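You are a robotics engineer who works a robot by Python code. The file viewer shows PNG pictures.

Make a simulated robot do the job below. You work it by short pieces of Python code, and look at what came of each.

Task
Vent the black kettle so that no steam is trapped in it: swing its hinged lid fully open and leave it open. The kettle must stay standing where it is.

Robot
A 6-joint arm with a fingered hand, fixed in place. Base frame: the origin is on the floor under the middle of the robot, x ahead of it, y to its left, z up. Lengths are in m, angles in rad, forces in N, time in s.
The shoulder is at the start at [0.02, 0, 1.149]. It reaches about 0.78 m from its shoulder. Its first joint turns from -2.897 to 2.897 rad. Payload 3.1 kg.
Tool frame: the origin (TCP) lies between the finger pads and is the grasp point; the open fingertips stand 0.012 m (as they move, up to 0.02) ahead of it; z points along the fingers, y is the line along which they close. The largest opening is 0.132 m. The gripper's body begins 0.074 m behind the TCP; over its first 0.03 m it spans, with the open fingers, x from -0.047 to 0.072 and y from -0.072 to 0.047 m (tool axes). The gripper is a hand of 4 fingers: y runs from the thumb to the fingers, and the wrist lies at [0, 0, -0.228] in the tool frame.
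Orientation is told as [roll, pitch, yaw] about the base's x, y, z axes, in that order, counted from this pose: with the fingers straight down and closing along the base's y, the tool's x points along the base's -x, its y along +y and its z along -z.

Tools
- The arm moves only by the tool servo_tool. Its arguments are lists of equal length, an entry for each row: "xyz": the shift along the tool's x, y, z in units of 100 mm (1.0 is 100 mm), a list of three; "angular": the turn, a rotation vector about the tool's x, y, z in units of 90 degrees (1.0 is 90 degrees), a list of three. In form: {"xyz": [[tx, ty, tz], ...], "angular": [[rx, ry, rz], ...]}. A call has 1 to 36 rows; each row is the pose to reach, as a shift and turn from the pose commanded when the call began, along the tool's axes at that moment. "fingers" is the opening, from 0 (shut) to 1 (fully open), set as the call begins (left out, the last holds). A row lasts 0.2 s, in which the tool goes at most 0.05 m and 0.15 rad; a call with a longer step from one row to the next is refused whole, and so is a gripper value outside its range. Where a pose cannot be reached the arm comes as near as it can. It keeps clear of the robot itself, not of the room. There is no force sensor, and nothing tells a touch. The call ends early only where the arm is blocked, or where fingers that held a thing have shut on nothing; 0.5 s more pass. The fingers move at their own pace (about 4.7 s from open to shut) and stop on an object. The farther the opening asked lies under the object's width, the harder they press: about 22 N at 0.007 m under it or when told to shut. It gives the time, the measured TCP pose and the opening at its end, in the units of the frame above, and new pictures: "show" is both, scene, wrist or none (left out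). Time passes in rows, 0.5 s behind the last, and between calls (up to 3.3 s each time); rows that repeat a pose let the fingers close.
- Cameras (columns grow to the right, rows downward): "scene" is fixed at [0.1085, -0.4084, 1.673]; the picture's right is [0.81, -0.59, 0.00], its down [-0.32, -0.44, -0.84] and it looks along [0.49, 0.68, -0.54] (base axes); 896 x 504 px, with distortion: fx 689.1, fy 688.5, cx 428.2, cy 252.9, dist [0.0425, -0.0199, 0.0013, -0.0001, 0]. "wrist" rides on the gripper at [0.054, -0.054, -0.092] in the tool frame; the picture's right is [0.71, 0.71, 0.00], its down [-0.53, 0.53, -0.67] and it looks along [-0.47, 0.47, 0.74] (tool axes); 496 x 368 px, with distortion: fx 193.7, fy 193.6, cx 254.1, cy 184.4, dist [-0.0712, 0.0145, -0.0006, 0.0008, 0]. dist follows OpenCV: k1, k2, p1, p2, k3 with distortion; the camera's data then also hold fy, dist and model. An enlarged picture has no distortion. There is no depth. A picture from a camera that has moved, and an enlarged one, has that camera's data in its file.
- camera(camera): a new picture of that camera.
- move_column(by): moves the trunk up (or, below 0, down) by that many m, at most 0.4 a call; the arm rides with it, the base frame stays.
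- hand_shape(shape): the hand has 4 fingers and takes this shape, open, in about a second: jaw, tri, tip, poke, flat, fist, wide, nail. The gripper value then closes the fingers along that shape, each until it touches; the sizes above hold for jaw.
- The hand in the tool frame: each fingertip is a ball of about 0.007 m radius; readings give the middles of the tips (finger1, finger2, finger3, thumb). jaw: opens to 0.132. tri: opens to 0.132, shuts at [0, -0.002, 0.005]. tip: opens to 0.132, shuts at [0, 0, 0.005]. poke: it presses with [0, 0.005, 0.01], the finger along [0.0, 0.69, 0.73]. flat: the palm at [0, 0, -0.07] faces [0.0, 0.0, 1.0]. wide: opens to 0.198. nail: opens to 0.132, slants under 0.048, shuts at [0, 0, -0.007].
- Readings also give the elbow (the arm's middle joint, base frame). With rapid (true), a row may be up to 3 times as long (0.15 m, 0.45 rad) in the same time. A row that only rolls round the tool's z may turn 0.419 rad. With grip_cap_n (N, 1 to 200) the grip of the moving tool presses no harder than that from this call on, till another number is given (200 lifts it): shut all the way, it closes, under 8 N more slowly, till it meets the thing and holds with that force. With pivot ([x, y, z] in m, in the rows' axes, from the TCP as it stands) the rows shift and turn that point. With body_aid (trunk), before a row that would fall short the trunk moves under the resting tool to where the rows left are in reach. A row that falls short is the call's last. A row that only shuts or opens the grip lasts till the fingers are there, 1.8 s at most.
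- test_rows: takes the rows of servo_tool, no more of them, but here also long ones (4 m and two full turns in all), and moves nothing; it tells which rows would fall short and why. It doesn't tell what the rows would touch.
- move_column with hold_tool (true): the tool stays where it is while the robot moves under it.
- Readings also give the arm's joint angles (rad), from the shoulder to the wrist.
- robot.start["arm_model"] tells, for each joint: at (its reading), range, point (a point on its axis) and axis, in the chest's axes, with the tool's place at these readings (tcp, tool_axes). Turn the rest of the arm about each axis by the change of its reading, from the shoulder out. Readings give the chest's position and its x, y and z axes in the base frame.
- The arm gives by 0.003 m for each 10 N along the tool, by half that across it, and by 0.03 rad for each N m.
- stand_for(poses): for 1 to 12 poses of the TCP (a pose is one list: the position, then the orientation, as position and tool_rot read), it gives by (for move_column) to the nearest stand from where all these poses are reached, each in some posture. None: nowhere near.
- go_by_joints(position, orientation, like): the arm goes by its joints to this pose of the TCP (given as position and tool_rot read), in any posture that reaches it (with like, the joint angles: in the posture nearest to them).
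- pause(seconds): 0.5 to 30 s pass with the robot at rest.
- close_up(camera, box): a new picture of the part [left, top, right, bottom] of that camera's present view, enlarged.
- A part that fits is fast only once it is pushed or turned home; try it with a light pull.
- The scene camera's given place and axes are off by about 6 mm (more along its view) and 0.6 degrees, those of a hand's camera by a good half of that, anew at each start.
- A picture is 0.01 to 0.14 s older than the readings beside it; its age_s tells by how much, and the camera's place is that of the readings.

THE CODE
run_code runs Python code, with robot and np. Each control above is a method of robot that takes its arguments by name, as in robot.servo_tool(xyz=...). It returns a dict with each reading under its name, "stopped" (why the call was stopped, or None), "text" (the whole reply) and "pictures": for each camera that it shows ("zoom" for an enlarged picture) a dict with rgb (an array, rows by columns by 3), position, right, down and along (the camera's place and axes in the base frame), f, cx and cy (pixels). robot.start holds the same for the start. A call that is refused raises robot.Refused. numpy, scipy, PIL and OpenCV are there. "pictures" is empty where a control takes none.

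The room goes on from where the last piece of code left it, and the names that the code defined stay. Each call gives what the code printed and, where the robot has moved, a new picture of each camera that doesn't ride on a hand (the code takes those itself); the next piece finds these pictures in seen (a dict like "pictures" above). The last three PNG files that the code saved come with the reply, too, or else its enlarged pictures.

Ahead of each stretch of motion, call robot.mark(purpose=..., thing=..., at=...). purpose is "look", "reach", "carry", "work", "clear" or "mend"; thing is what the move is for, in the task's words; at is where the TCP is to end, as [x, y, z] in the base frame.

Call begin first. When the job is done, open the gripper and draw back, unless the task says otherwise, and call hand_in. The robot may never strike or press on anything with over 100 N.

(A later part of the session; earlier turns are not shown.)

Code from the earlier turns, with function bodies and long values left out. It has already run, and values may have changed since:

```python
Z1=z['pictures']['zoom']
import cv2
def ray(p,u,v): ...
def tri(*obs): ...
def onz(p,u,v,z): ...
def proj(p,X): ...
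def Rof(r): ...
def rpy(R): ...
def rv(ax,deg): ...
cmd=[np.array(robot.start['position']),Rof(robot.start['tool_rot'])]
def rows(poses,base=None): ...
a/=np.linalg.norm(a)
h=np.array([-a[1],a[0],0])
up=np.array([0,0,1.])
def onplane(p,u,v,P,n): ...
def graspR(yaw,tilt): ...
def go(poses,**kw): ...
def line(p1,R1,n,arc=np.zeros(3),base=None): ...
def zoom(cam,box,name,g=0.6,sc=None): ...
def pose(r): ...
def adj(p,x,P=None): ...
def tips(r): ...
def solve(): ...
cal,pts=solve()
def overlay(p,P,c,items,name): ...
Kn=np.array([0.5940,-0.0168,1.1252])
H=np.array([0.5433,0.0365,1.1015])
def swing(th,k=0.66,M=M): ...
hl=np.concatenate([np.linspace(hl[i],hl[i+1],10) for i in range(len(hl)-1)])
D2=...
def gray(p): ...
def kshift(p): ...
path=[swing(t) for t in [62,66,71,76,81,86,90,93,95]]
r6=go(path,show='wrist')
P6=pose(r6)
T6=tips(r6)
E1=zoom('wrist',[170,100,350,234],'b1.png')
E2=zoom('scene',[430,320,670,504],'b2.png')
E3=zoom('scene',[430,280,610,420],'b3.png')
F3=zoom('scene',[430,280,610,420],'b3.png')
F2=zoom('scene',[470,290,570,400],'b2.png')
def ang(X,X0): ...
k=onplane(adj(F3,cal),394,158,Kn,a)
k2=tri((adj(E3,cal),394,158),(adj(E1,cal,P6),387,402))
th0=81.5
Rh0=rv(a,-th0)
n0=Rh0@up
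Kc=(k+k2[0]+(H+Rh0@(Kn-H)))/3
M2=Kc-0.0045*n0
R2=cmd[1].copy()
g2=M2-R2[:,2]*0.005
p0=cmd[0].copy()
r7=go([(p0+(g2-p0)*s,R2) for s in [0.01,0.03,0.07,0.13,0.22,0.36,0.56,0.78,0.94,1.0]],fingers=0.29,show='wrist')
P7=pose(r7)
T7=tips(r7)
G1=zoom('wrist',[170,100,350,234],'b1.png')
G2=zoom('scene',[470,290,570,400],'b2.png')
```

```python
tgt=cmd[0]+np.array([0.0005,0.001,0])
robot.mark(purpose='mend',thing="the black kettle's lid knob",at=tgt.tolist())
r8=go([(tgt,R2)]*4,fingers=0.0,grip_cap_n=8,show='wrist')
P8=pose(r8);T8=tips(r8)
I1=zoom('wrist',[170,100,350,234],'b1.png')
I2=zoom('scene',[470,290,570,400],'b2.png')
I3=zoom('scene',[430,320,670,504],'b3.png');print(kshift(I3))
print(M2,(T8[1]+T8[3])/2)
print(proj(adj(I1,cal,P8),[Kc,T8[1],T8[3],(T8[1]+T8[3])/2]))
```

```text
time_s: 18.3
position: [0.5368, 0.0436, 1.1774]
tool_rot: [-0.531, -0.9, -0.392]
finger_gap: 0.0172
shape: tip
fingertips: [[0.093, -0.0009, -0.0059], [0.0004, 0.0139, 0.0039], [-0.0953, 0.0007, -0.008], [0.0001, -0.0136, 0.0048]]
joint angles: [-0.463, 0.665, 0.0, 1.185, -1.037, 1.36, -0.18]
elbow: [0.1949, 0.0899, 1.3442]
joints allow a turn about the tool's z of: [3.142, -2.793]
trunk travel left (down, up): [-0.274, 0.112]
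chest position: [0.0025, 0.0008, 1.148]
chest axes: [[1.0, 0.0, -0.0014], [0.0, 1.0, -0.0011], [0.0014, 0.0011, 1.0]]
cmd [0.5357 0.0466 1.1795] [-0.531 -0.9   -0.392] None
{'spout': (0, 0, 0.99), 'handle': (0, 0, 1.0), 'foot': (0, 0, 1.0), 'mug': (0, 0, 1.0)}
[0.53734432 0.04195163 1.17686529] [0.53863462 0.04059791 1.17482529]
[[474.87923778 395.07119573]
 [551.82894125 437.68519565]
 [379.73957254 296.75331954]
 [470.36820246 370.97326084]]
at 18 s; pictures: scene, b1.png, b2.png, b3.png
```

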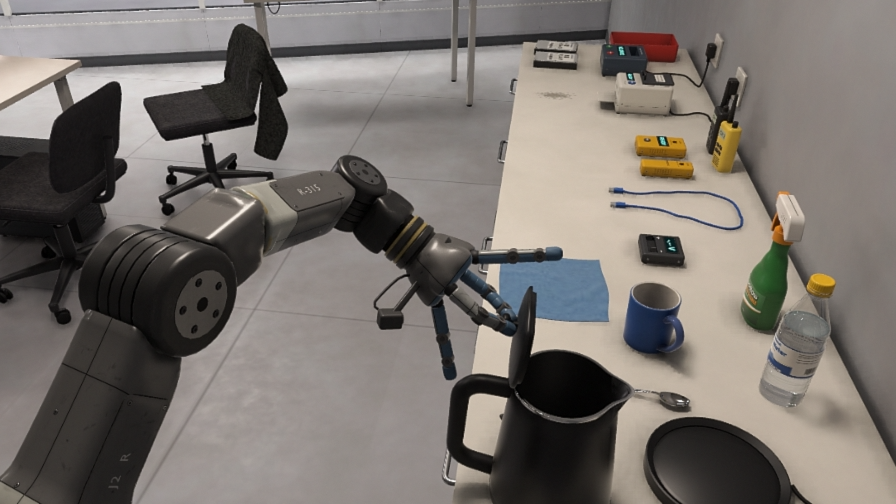

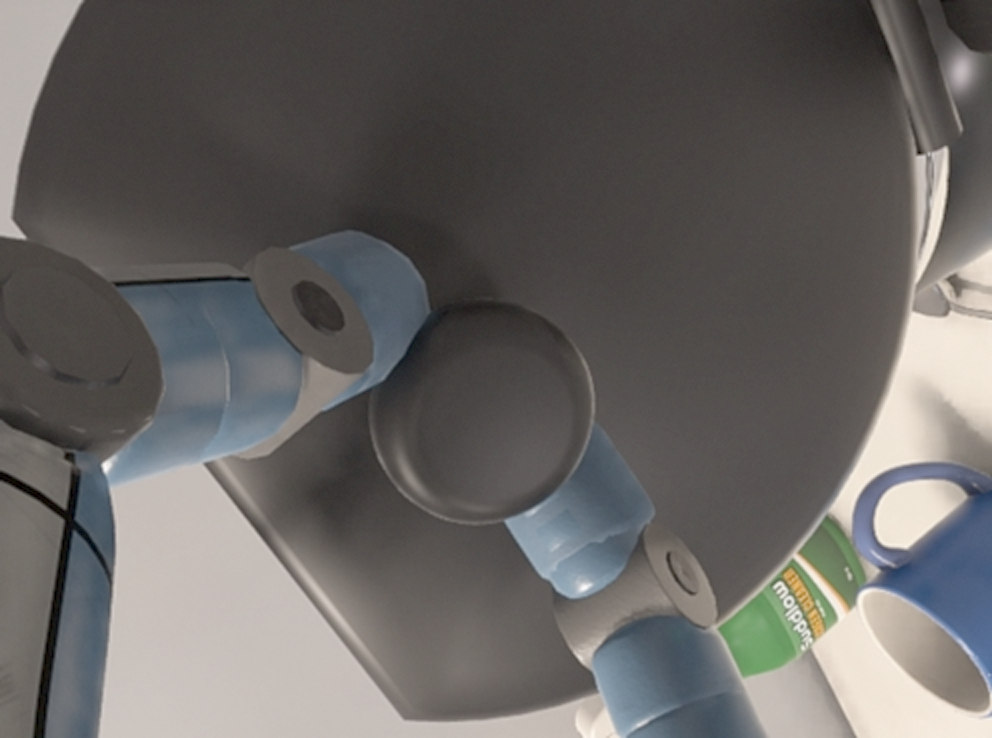

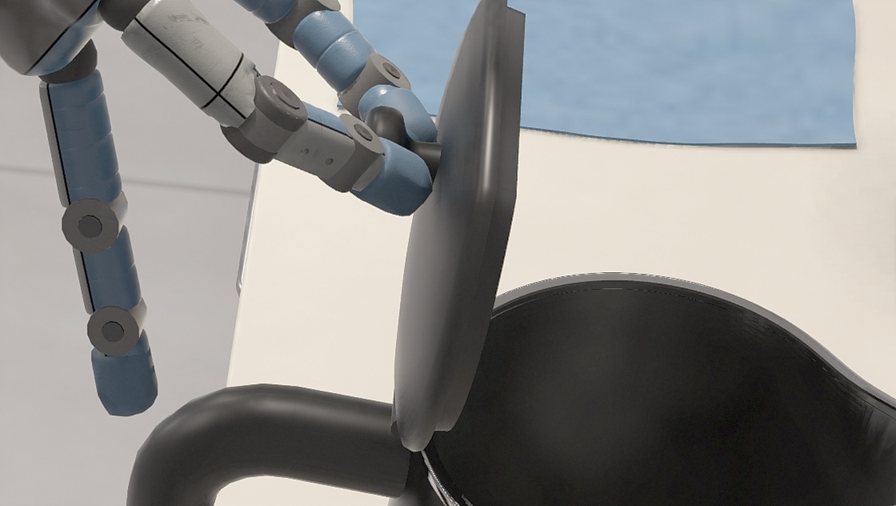

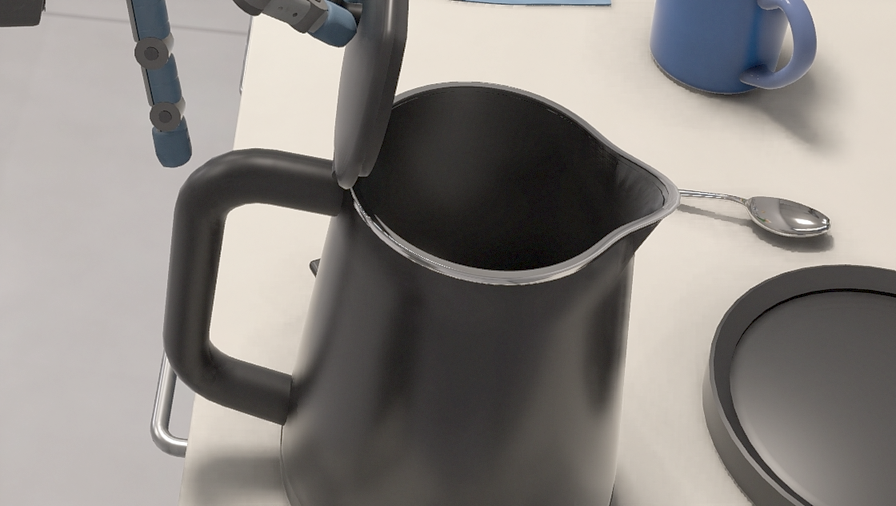

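```python
pb,Rb=cmd[0].copy(),cmd[1].copy()
Mb=pb+Rb[:,2]*0.005
def swing2(d,k=0.5):
    Rh=rv(a,-d);R=Rh@Rb@rv([0,1,0],k*d)
    return H+Rh@(Mb-H)-R[:,2]*0.005,R
path=[swing2(t) for t in (1,2,3)]
robot.mark(purpose='work',thing="the black kettle's hinged lid",at=path[-1][0].tolist())
r9=go(path,show='wrist');P9=pose(r9);T9=tips(r9)
J1=zoom('wrist',[170,100,350,234],'b1.png')
J2=zoom('scene',[470,290,570,400],'b2.png')
J3=zoom('scene',[430,320,670,504],'b3.png');print(kshift(J3))
def shift(p,ref,box,m=40):
    l,t,rr,b=box;t0=max(0,t-m)
    res=cv2.matchTemplate(gray(p)[t0:b+m,l-m:rr+m],gray(ref)[t:b,l:rr],cv2.TM_CCOEFF_NORMED)
    _,mx,_,loc=cv2.minMaxLoc(res);return loc[0]-m,loc[1]-(t-t0),round(mx,2)
for p in (G2,I2,J2): print('lid tip',shift(p,F2,(495,2,545,60)),'rim',shift(p,F2,(560,255,780,330)))
print((P9[0]-P8[0])@h)
```

```text
time_s: 19.3
position: [0.5334, 0.0471, 1.1782]
tool_rot: [-0.545, -0.928, -0.383]
finger_gap: 0.0155
shape: tip
fingertips: [[0.0809, 0.0004, 0.0011], [0.0003, 0.0137, 0.0054], [-0.0785, 0.0003, 0.0026], [0.0001, -0.0136, 0.0048]]
joint angles: [-0.478, 0.665, 0.0, 1.206, -1.066, 1.368, -0.138]
elbow: [0.194, 0.0896, 1.3441]
joints allow a turn about the tool's z of: [3.142, -2.793]
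trunk travel left (down, up): [-0.274, 0.112]
chest position: [0.0022, 0.0011, 1.1478]
chest axes: [[1.0, 0.0, -0.0015], [0.0, 1.0, -0.0008], [0.0015, 0.0008, 1.0]]
cmd [0.5329 0.0494 1.1789] [-0.547 -0.926 -0.387] None
{'spout': (-5, -1, 0.98), 'handle': (0, 0, 0.99), 'foot': (-2, 2, 1.0), 'mug': (0, 0, 1.0)}
lid tip (6, 2, 0.99) rim (0, 0, 1.0)
lid tip (0, 0, 1.0) rim (0, 0, 1.0)
lid tip (-12, -2, 0.99) rim (-6, -1, 1.0)
0.004879414845008198
at 19 s; pictures: scene, b1.png, b2.png, b3.png
```

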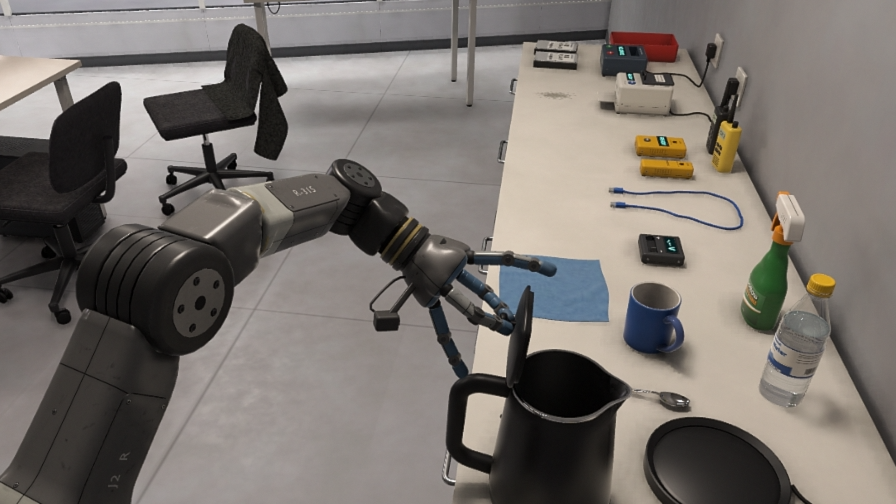

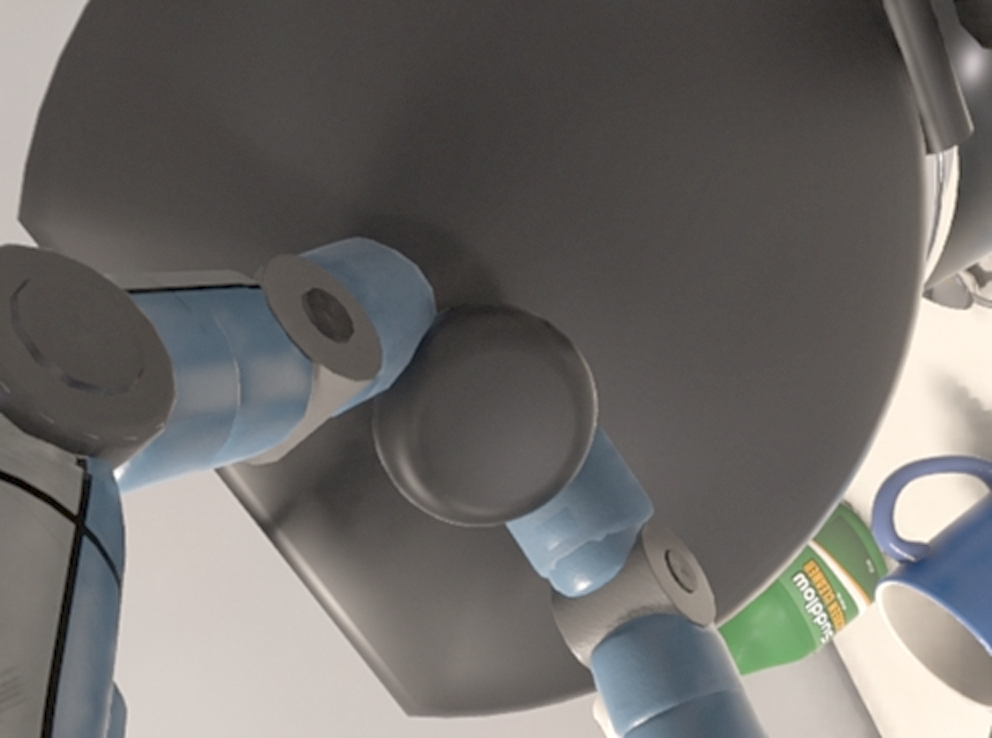

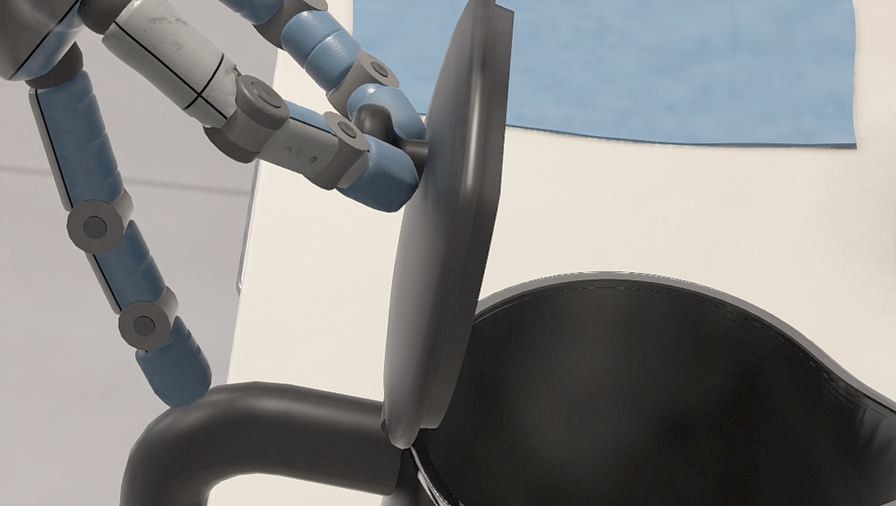

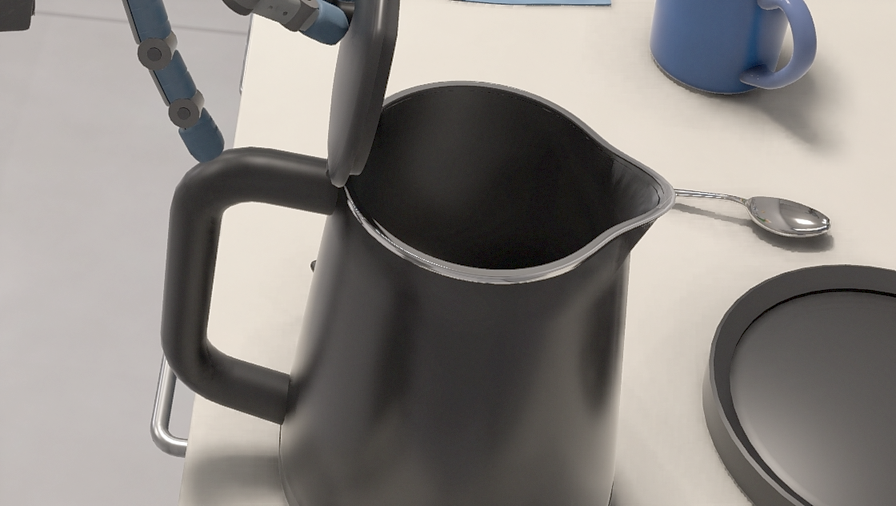

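```python
print('spare finger to handle',np.linalg.norm(hl-T9[0],axis=1).min()-0.019)
p0,Rc=cmd[0].copy(),cmd[1].copy()
end=p0-Rc[:,2]*0.09+np.array([-0.01,0.0,0.02])
print(robot.test_rows(**rows([(end,Rc)]))['text'])
robot.mark(purpose='clear',thing="the black kettle's hinged lid",at=end.tolist())
ss=[0,0,0,0.004,0.015,0.05,0.12,0.23,0.38,0.55,0.72,0.86,0.96,1.0]
r10=go([(p0+(end-p0)*s,Rc) for s in ss],fingers=0.8,show='wrist');P10=pose(r10)
K1=zoom('wrist',[130,0,430,220],'b1.png')
K2=zoom('scene',[470,290,570,400],'b2.png')
K3=zoom('scene',[430,320,670,504],'b3.png');print(kshift(K3))
print('lid tip',shift(K2,F2,(495,2,545,60)),'rim',shift(K2,F2,(560,255,780,330)))
```

```text
spare finger to handle 0.018916956718590627
every row is in reach
fingertips at the last pose, as now bent (base frame): [[0.441, 0.13, 1.179], [0.497, 0.119, 1.237], [0.529, 0.094, 1.305], [0.477, 0.101, 1.246]]
time_s: 23.7
position: [0.4849, 0.1151, 1.2452]
tool_rot: [-0.548, -0.927, -0.386]
finger_gap: 0.1056
shape: tip
fingertips: [[0.0958, -0.0004, -0.0092], [-0.0003, 0.0606, 0.0054], [-0.0928, -0.0001, -0.0073], [-0.0002, -0.0601, 0.0053]]
joint angles: [-0.658, 0.62, 0.0, 1.033, -1.023, 1.632, -0.236]
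elbow: [0.1679, 0.1164, 1.3529]
joints allow a turn about the tool's z of: [3.142, -2.618]
trunk travel left (down, up): [-0.274, 0.112]
chest position: [0.0, 0.0014, 1.148]
chest axes: [[1.0, 0.0, -0.0011], [0.0, 1.0, -0.0014], [0.0011, 0.0014, 1.0]]
cmd [0.4837 0.116  1.2451] [-0.547 -0.926 -0.387] None
{'spout': (-1, 2, 0.98), 'handle': (0, -1, 0.99), 'foot': (-1, 1, 1.0), 'mug': (0, 0, 1.0)}
lid tip (-1, 0, 0.99) rim (-2, 2, 1.0)
at 24 s; pictures: scene, b1.png, b2.png, b3.png
```

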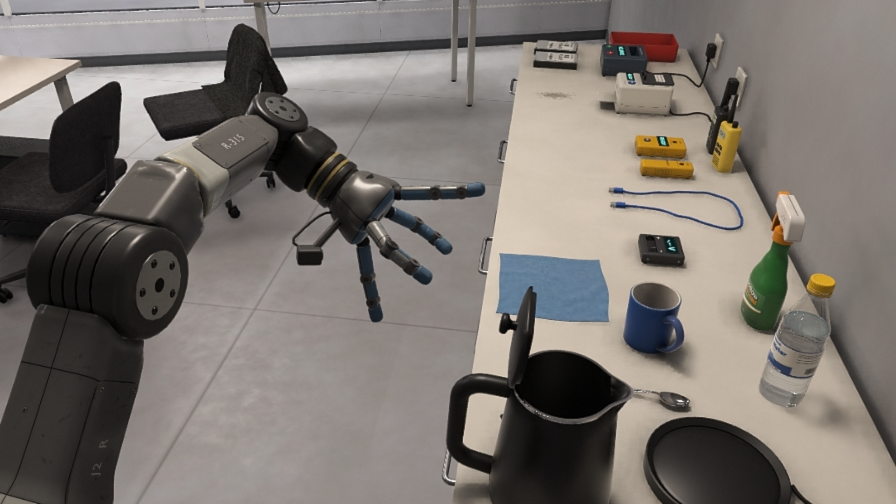

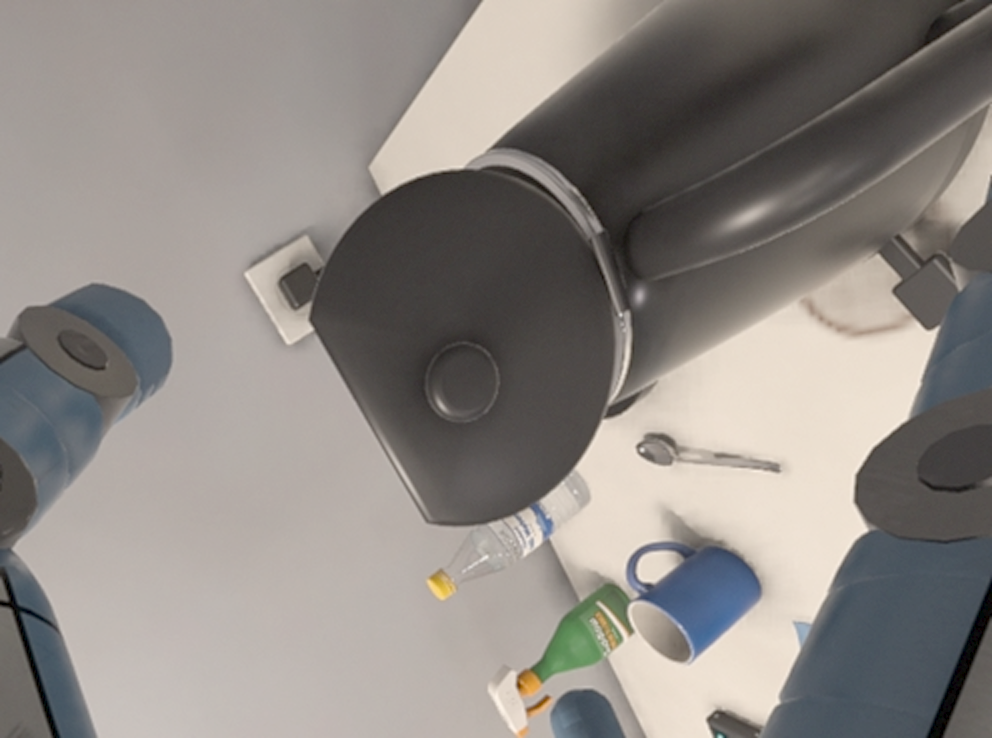

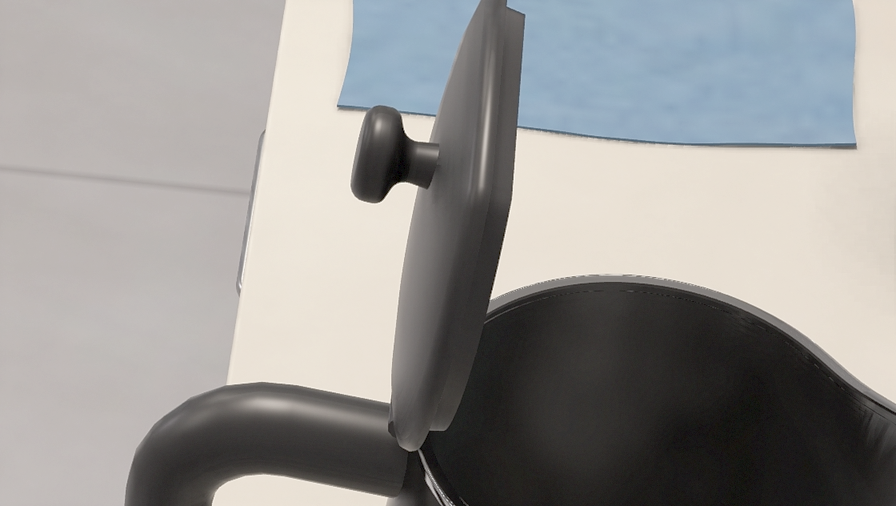

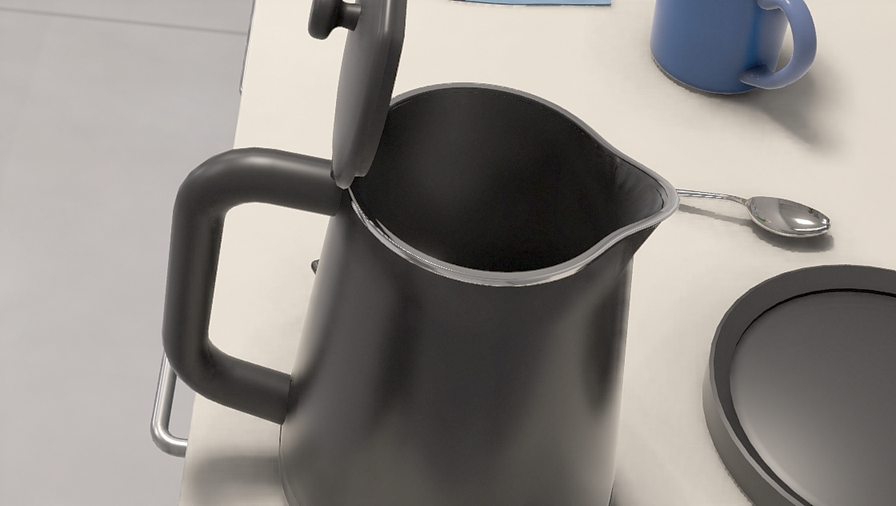

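```python
robot.pause(seconds=2)
L2=zoom('scene',[470,290,570,400],'b2.png')
L3=zoom('scene',[430,320,670,504],'b3.png');print(kshift(L3))
print('lid tip',shift(L2,K2,(495,2,545,60)),'rim',shift(L2,K2,(560,255,780,330)))
```

```text
{'spout': (-1, 2, 0.98), 'handle': (0, -1, 0.99), 'foot': (-1, 1, 1.0), 'mug': (0, 0, 1.0)}
lid tip (0, 0, 1.0) rim (0, 0, 1.0)
at 26 s; pictures: scene, b2.png, b3.png
```

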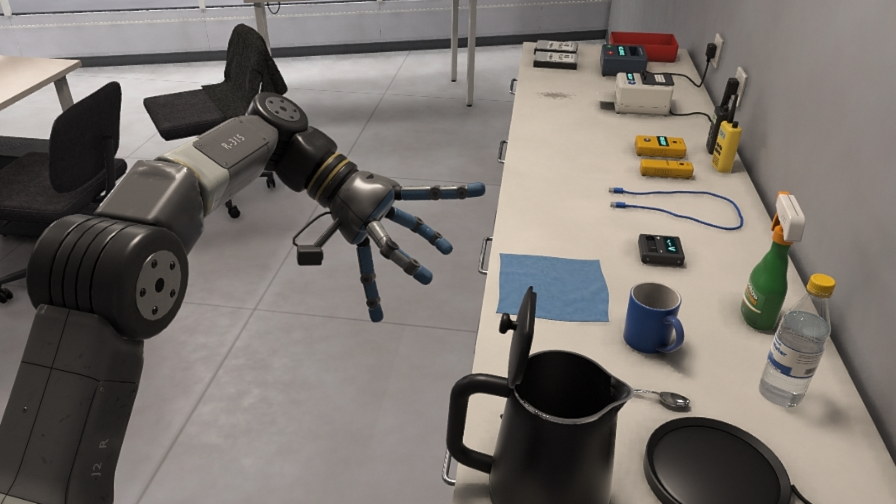

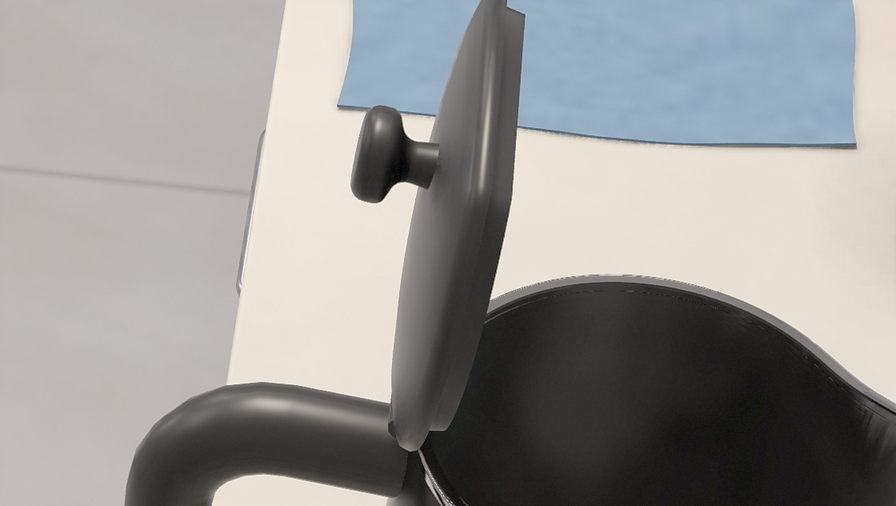

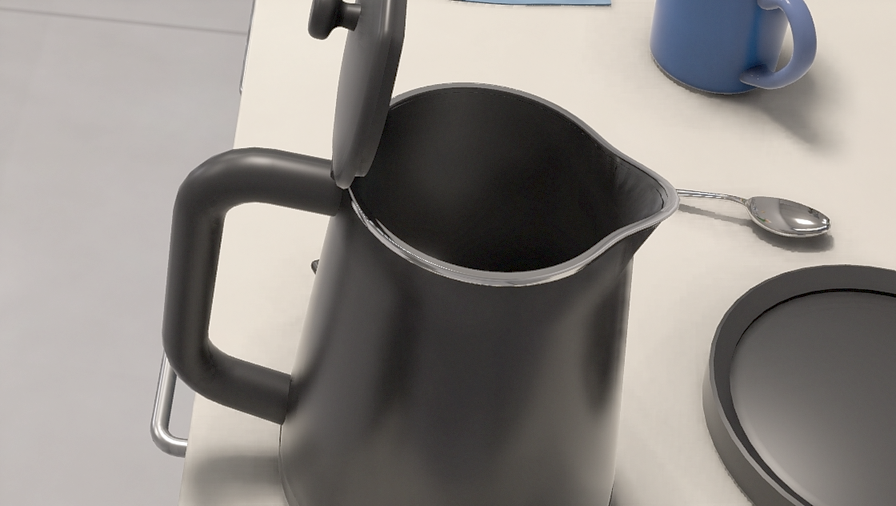

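Request:
hand_in()

```text
Handed in.
```

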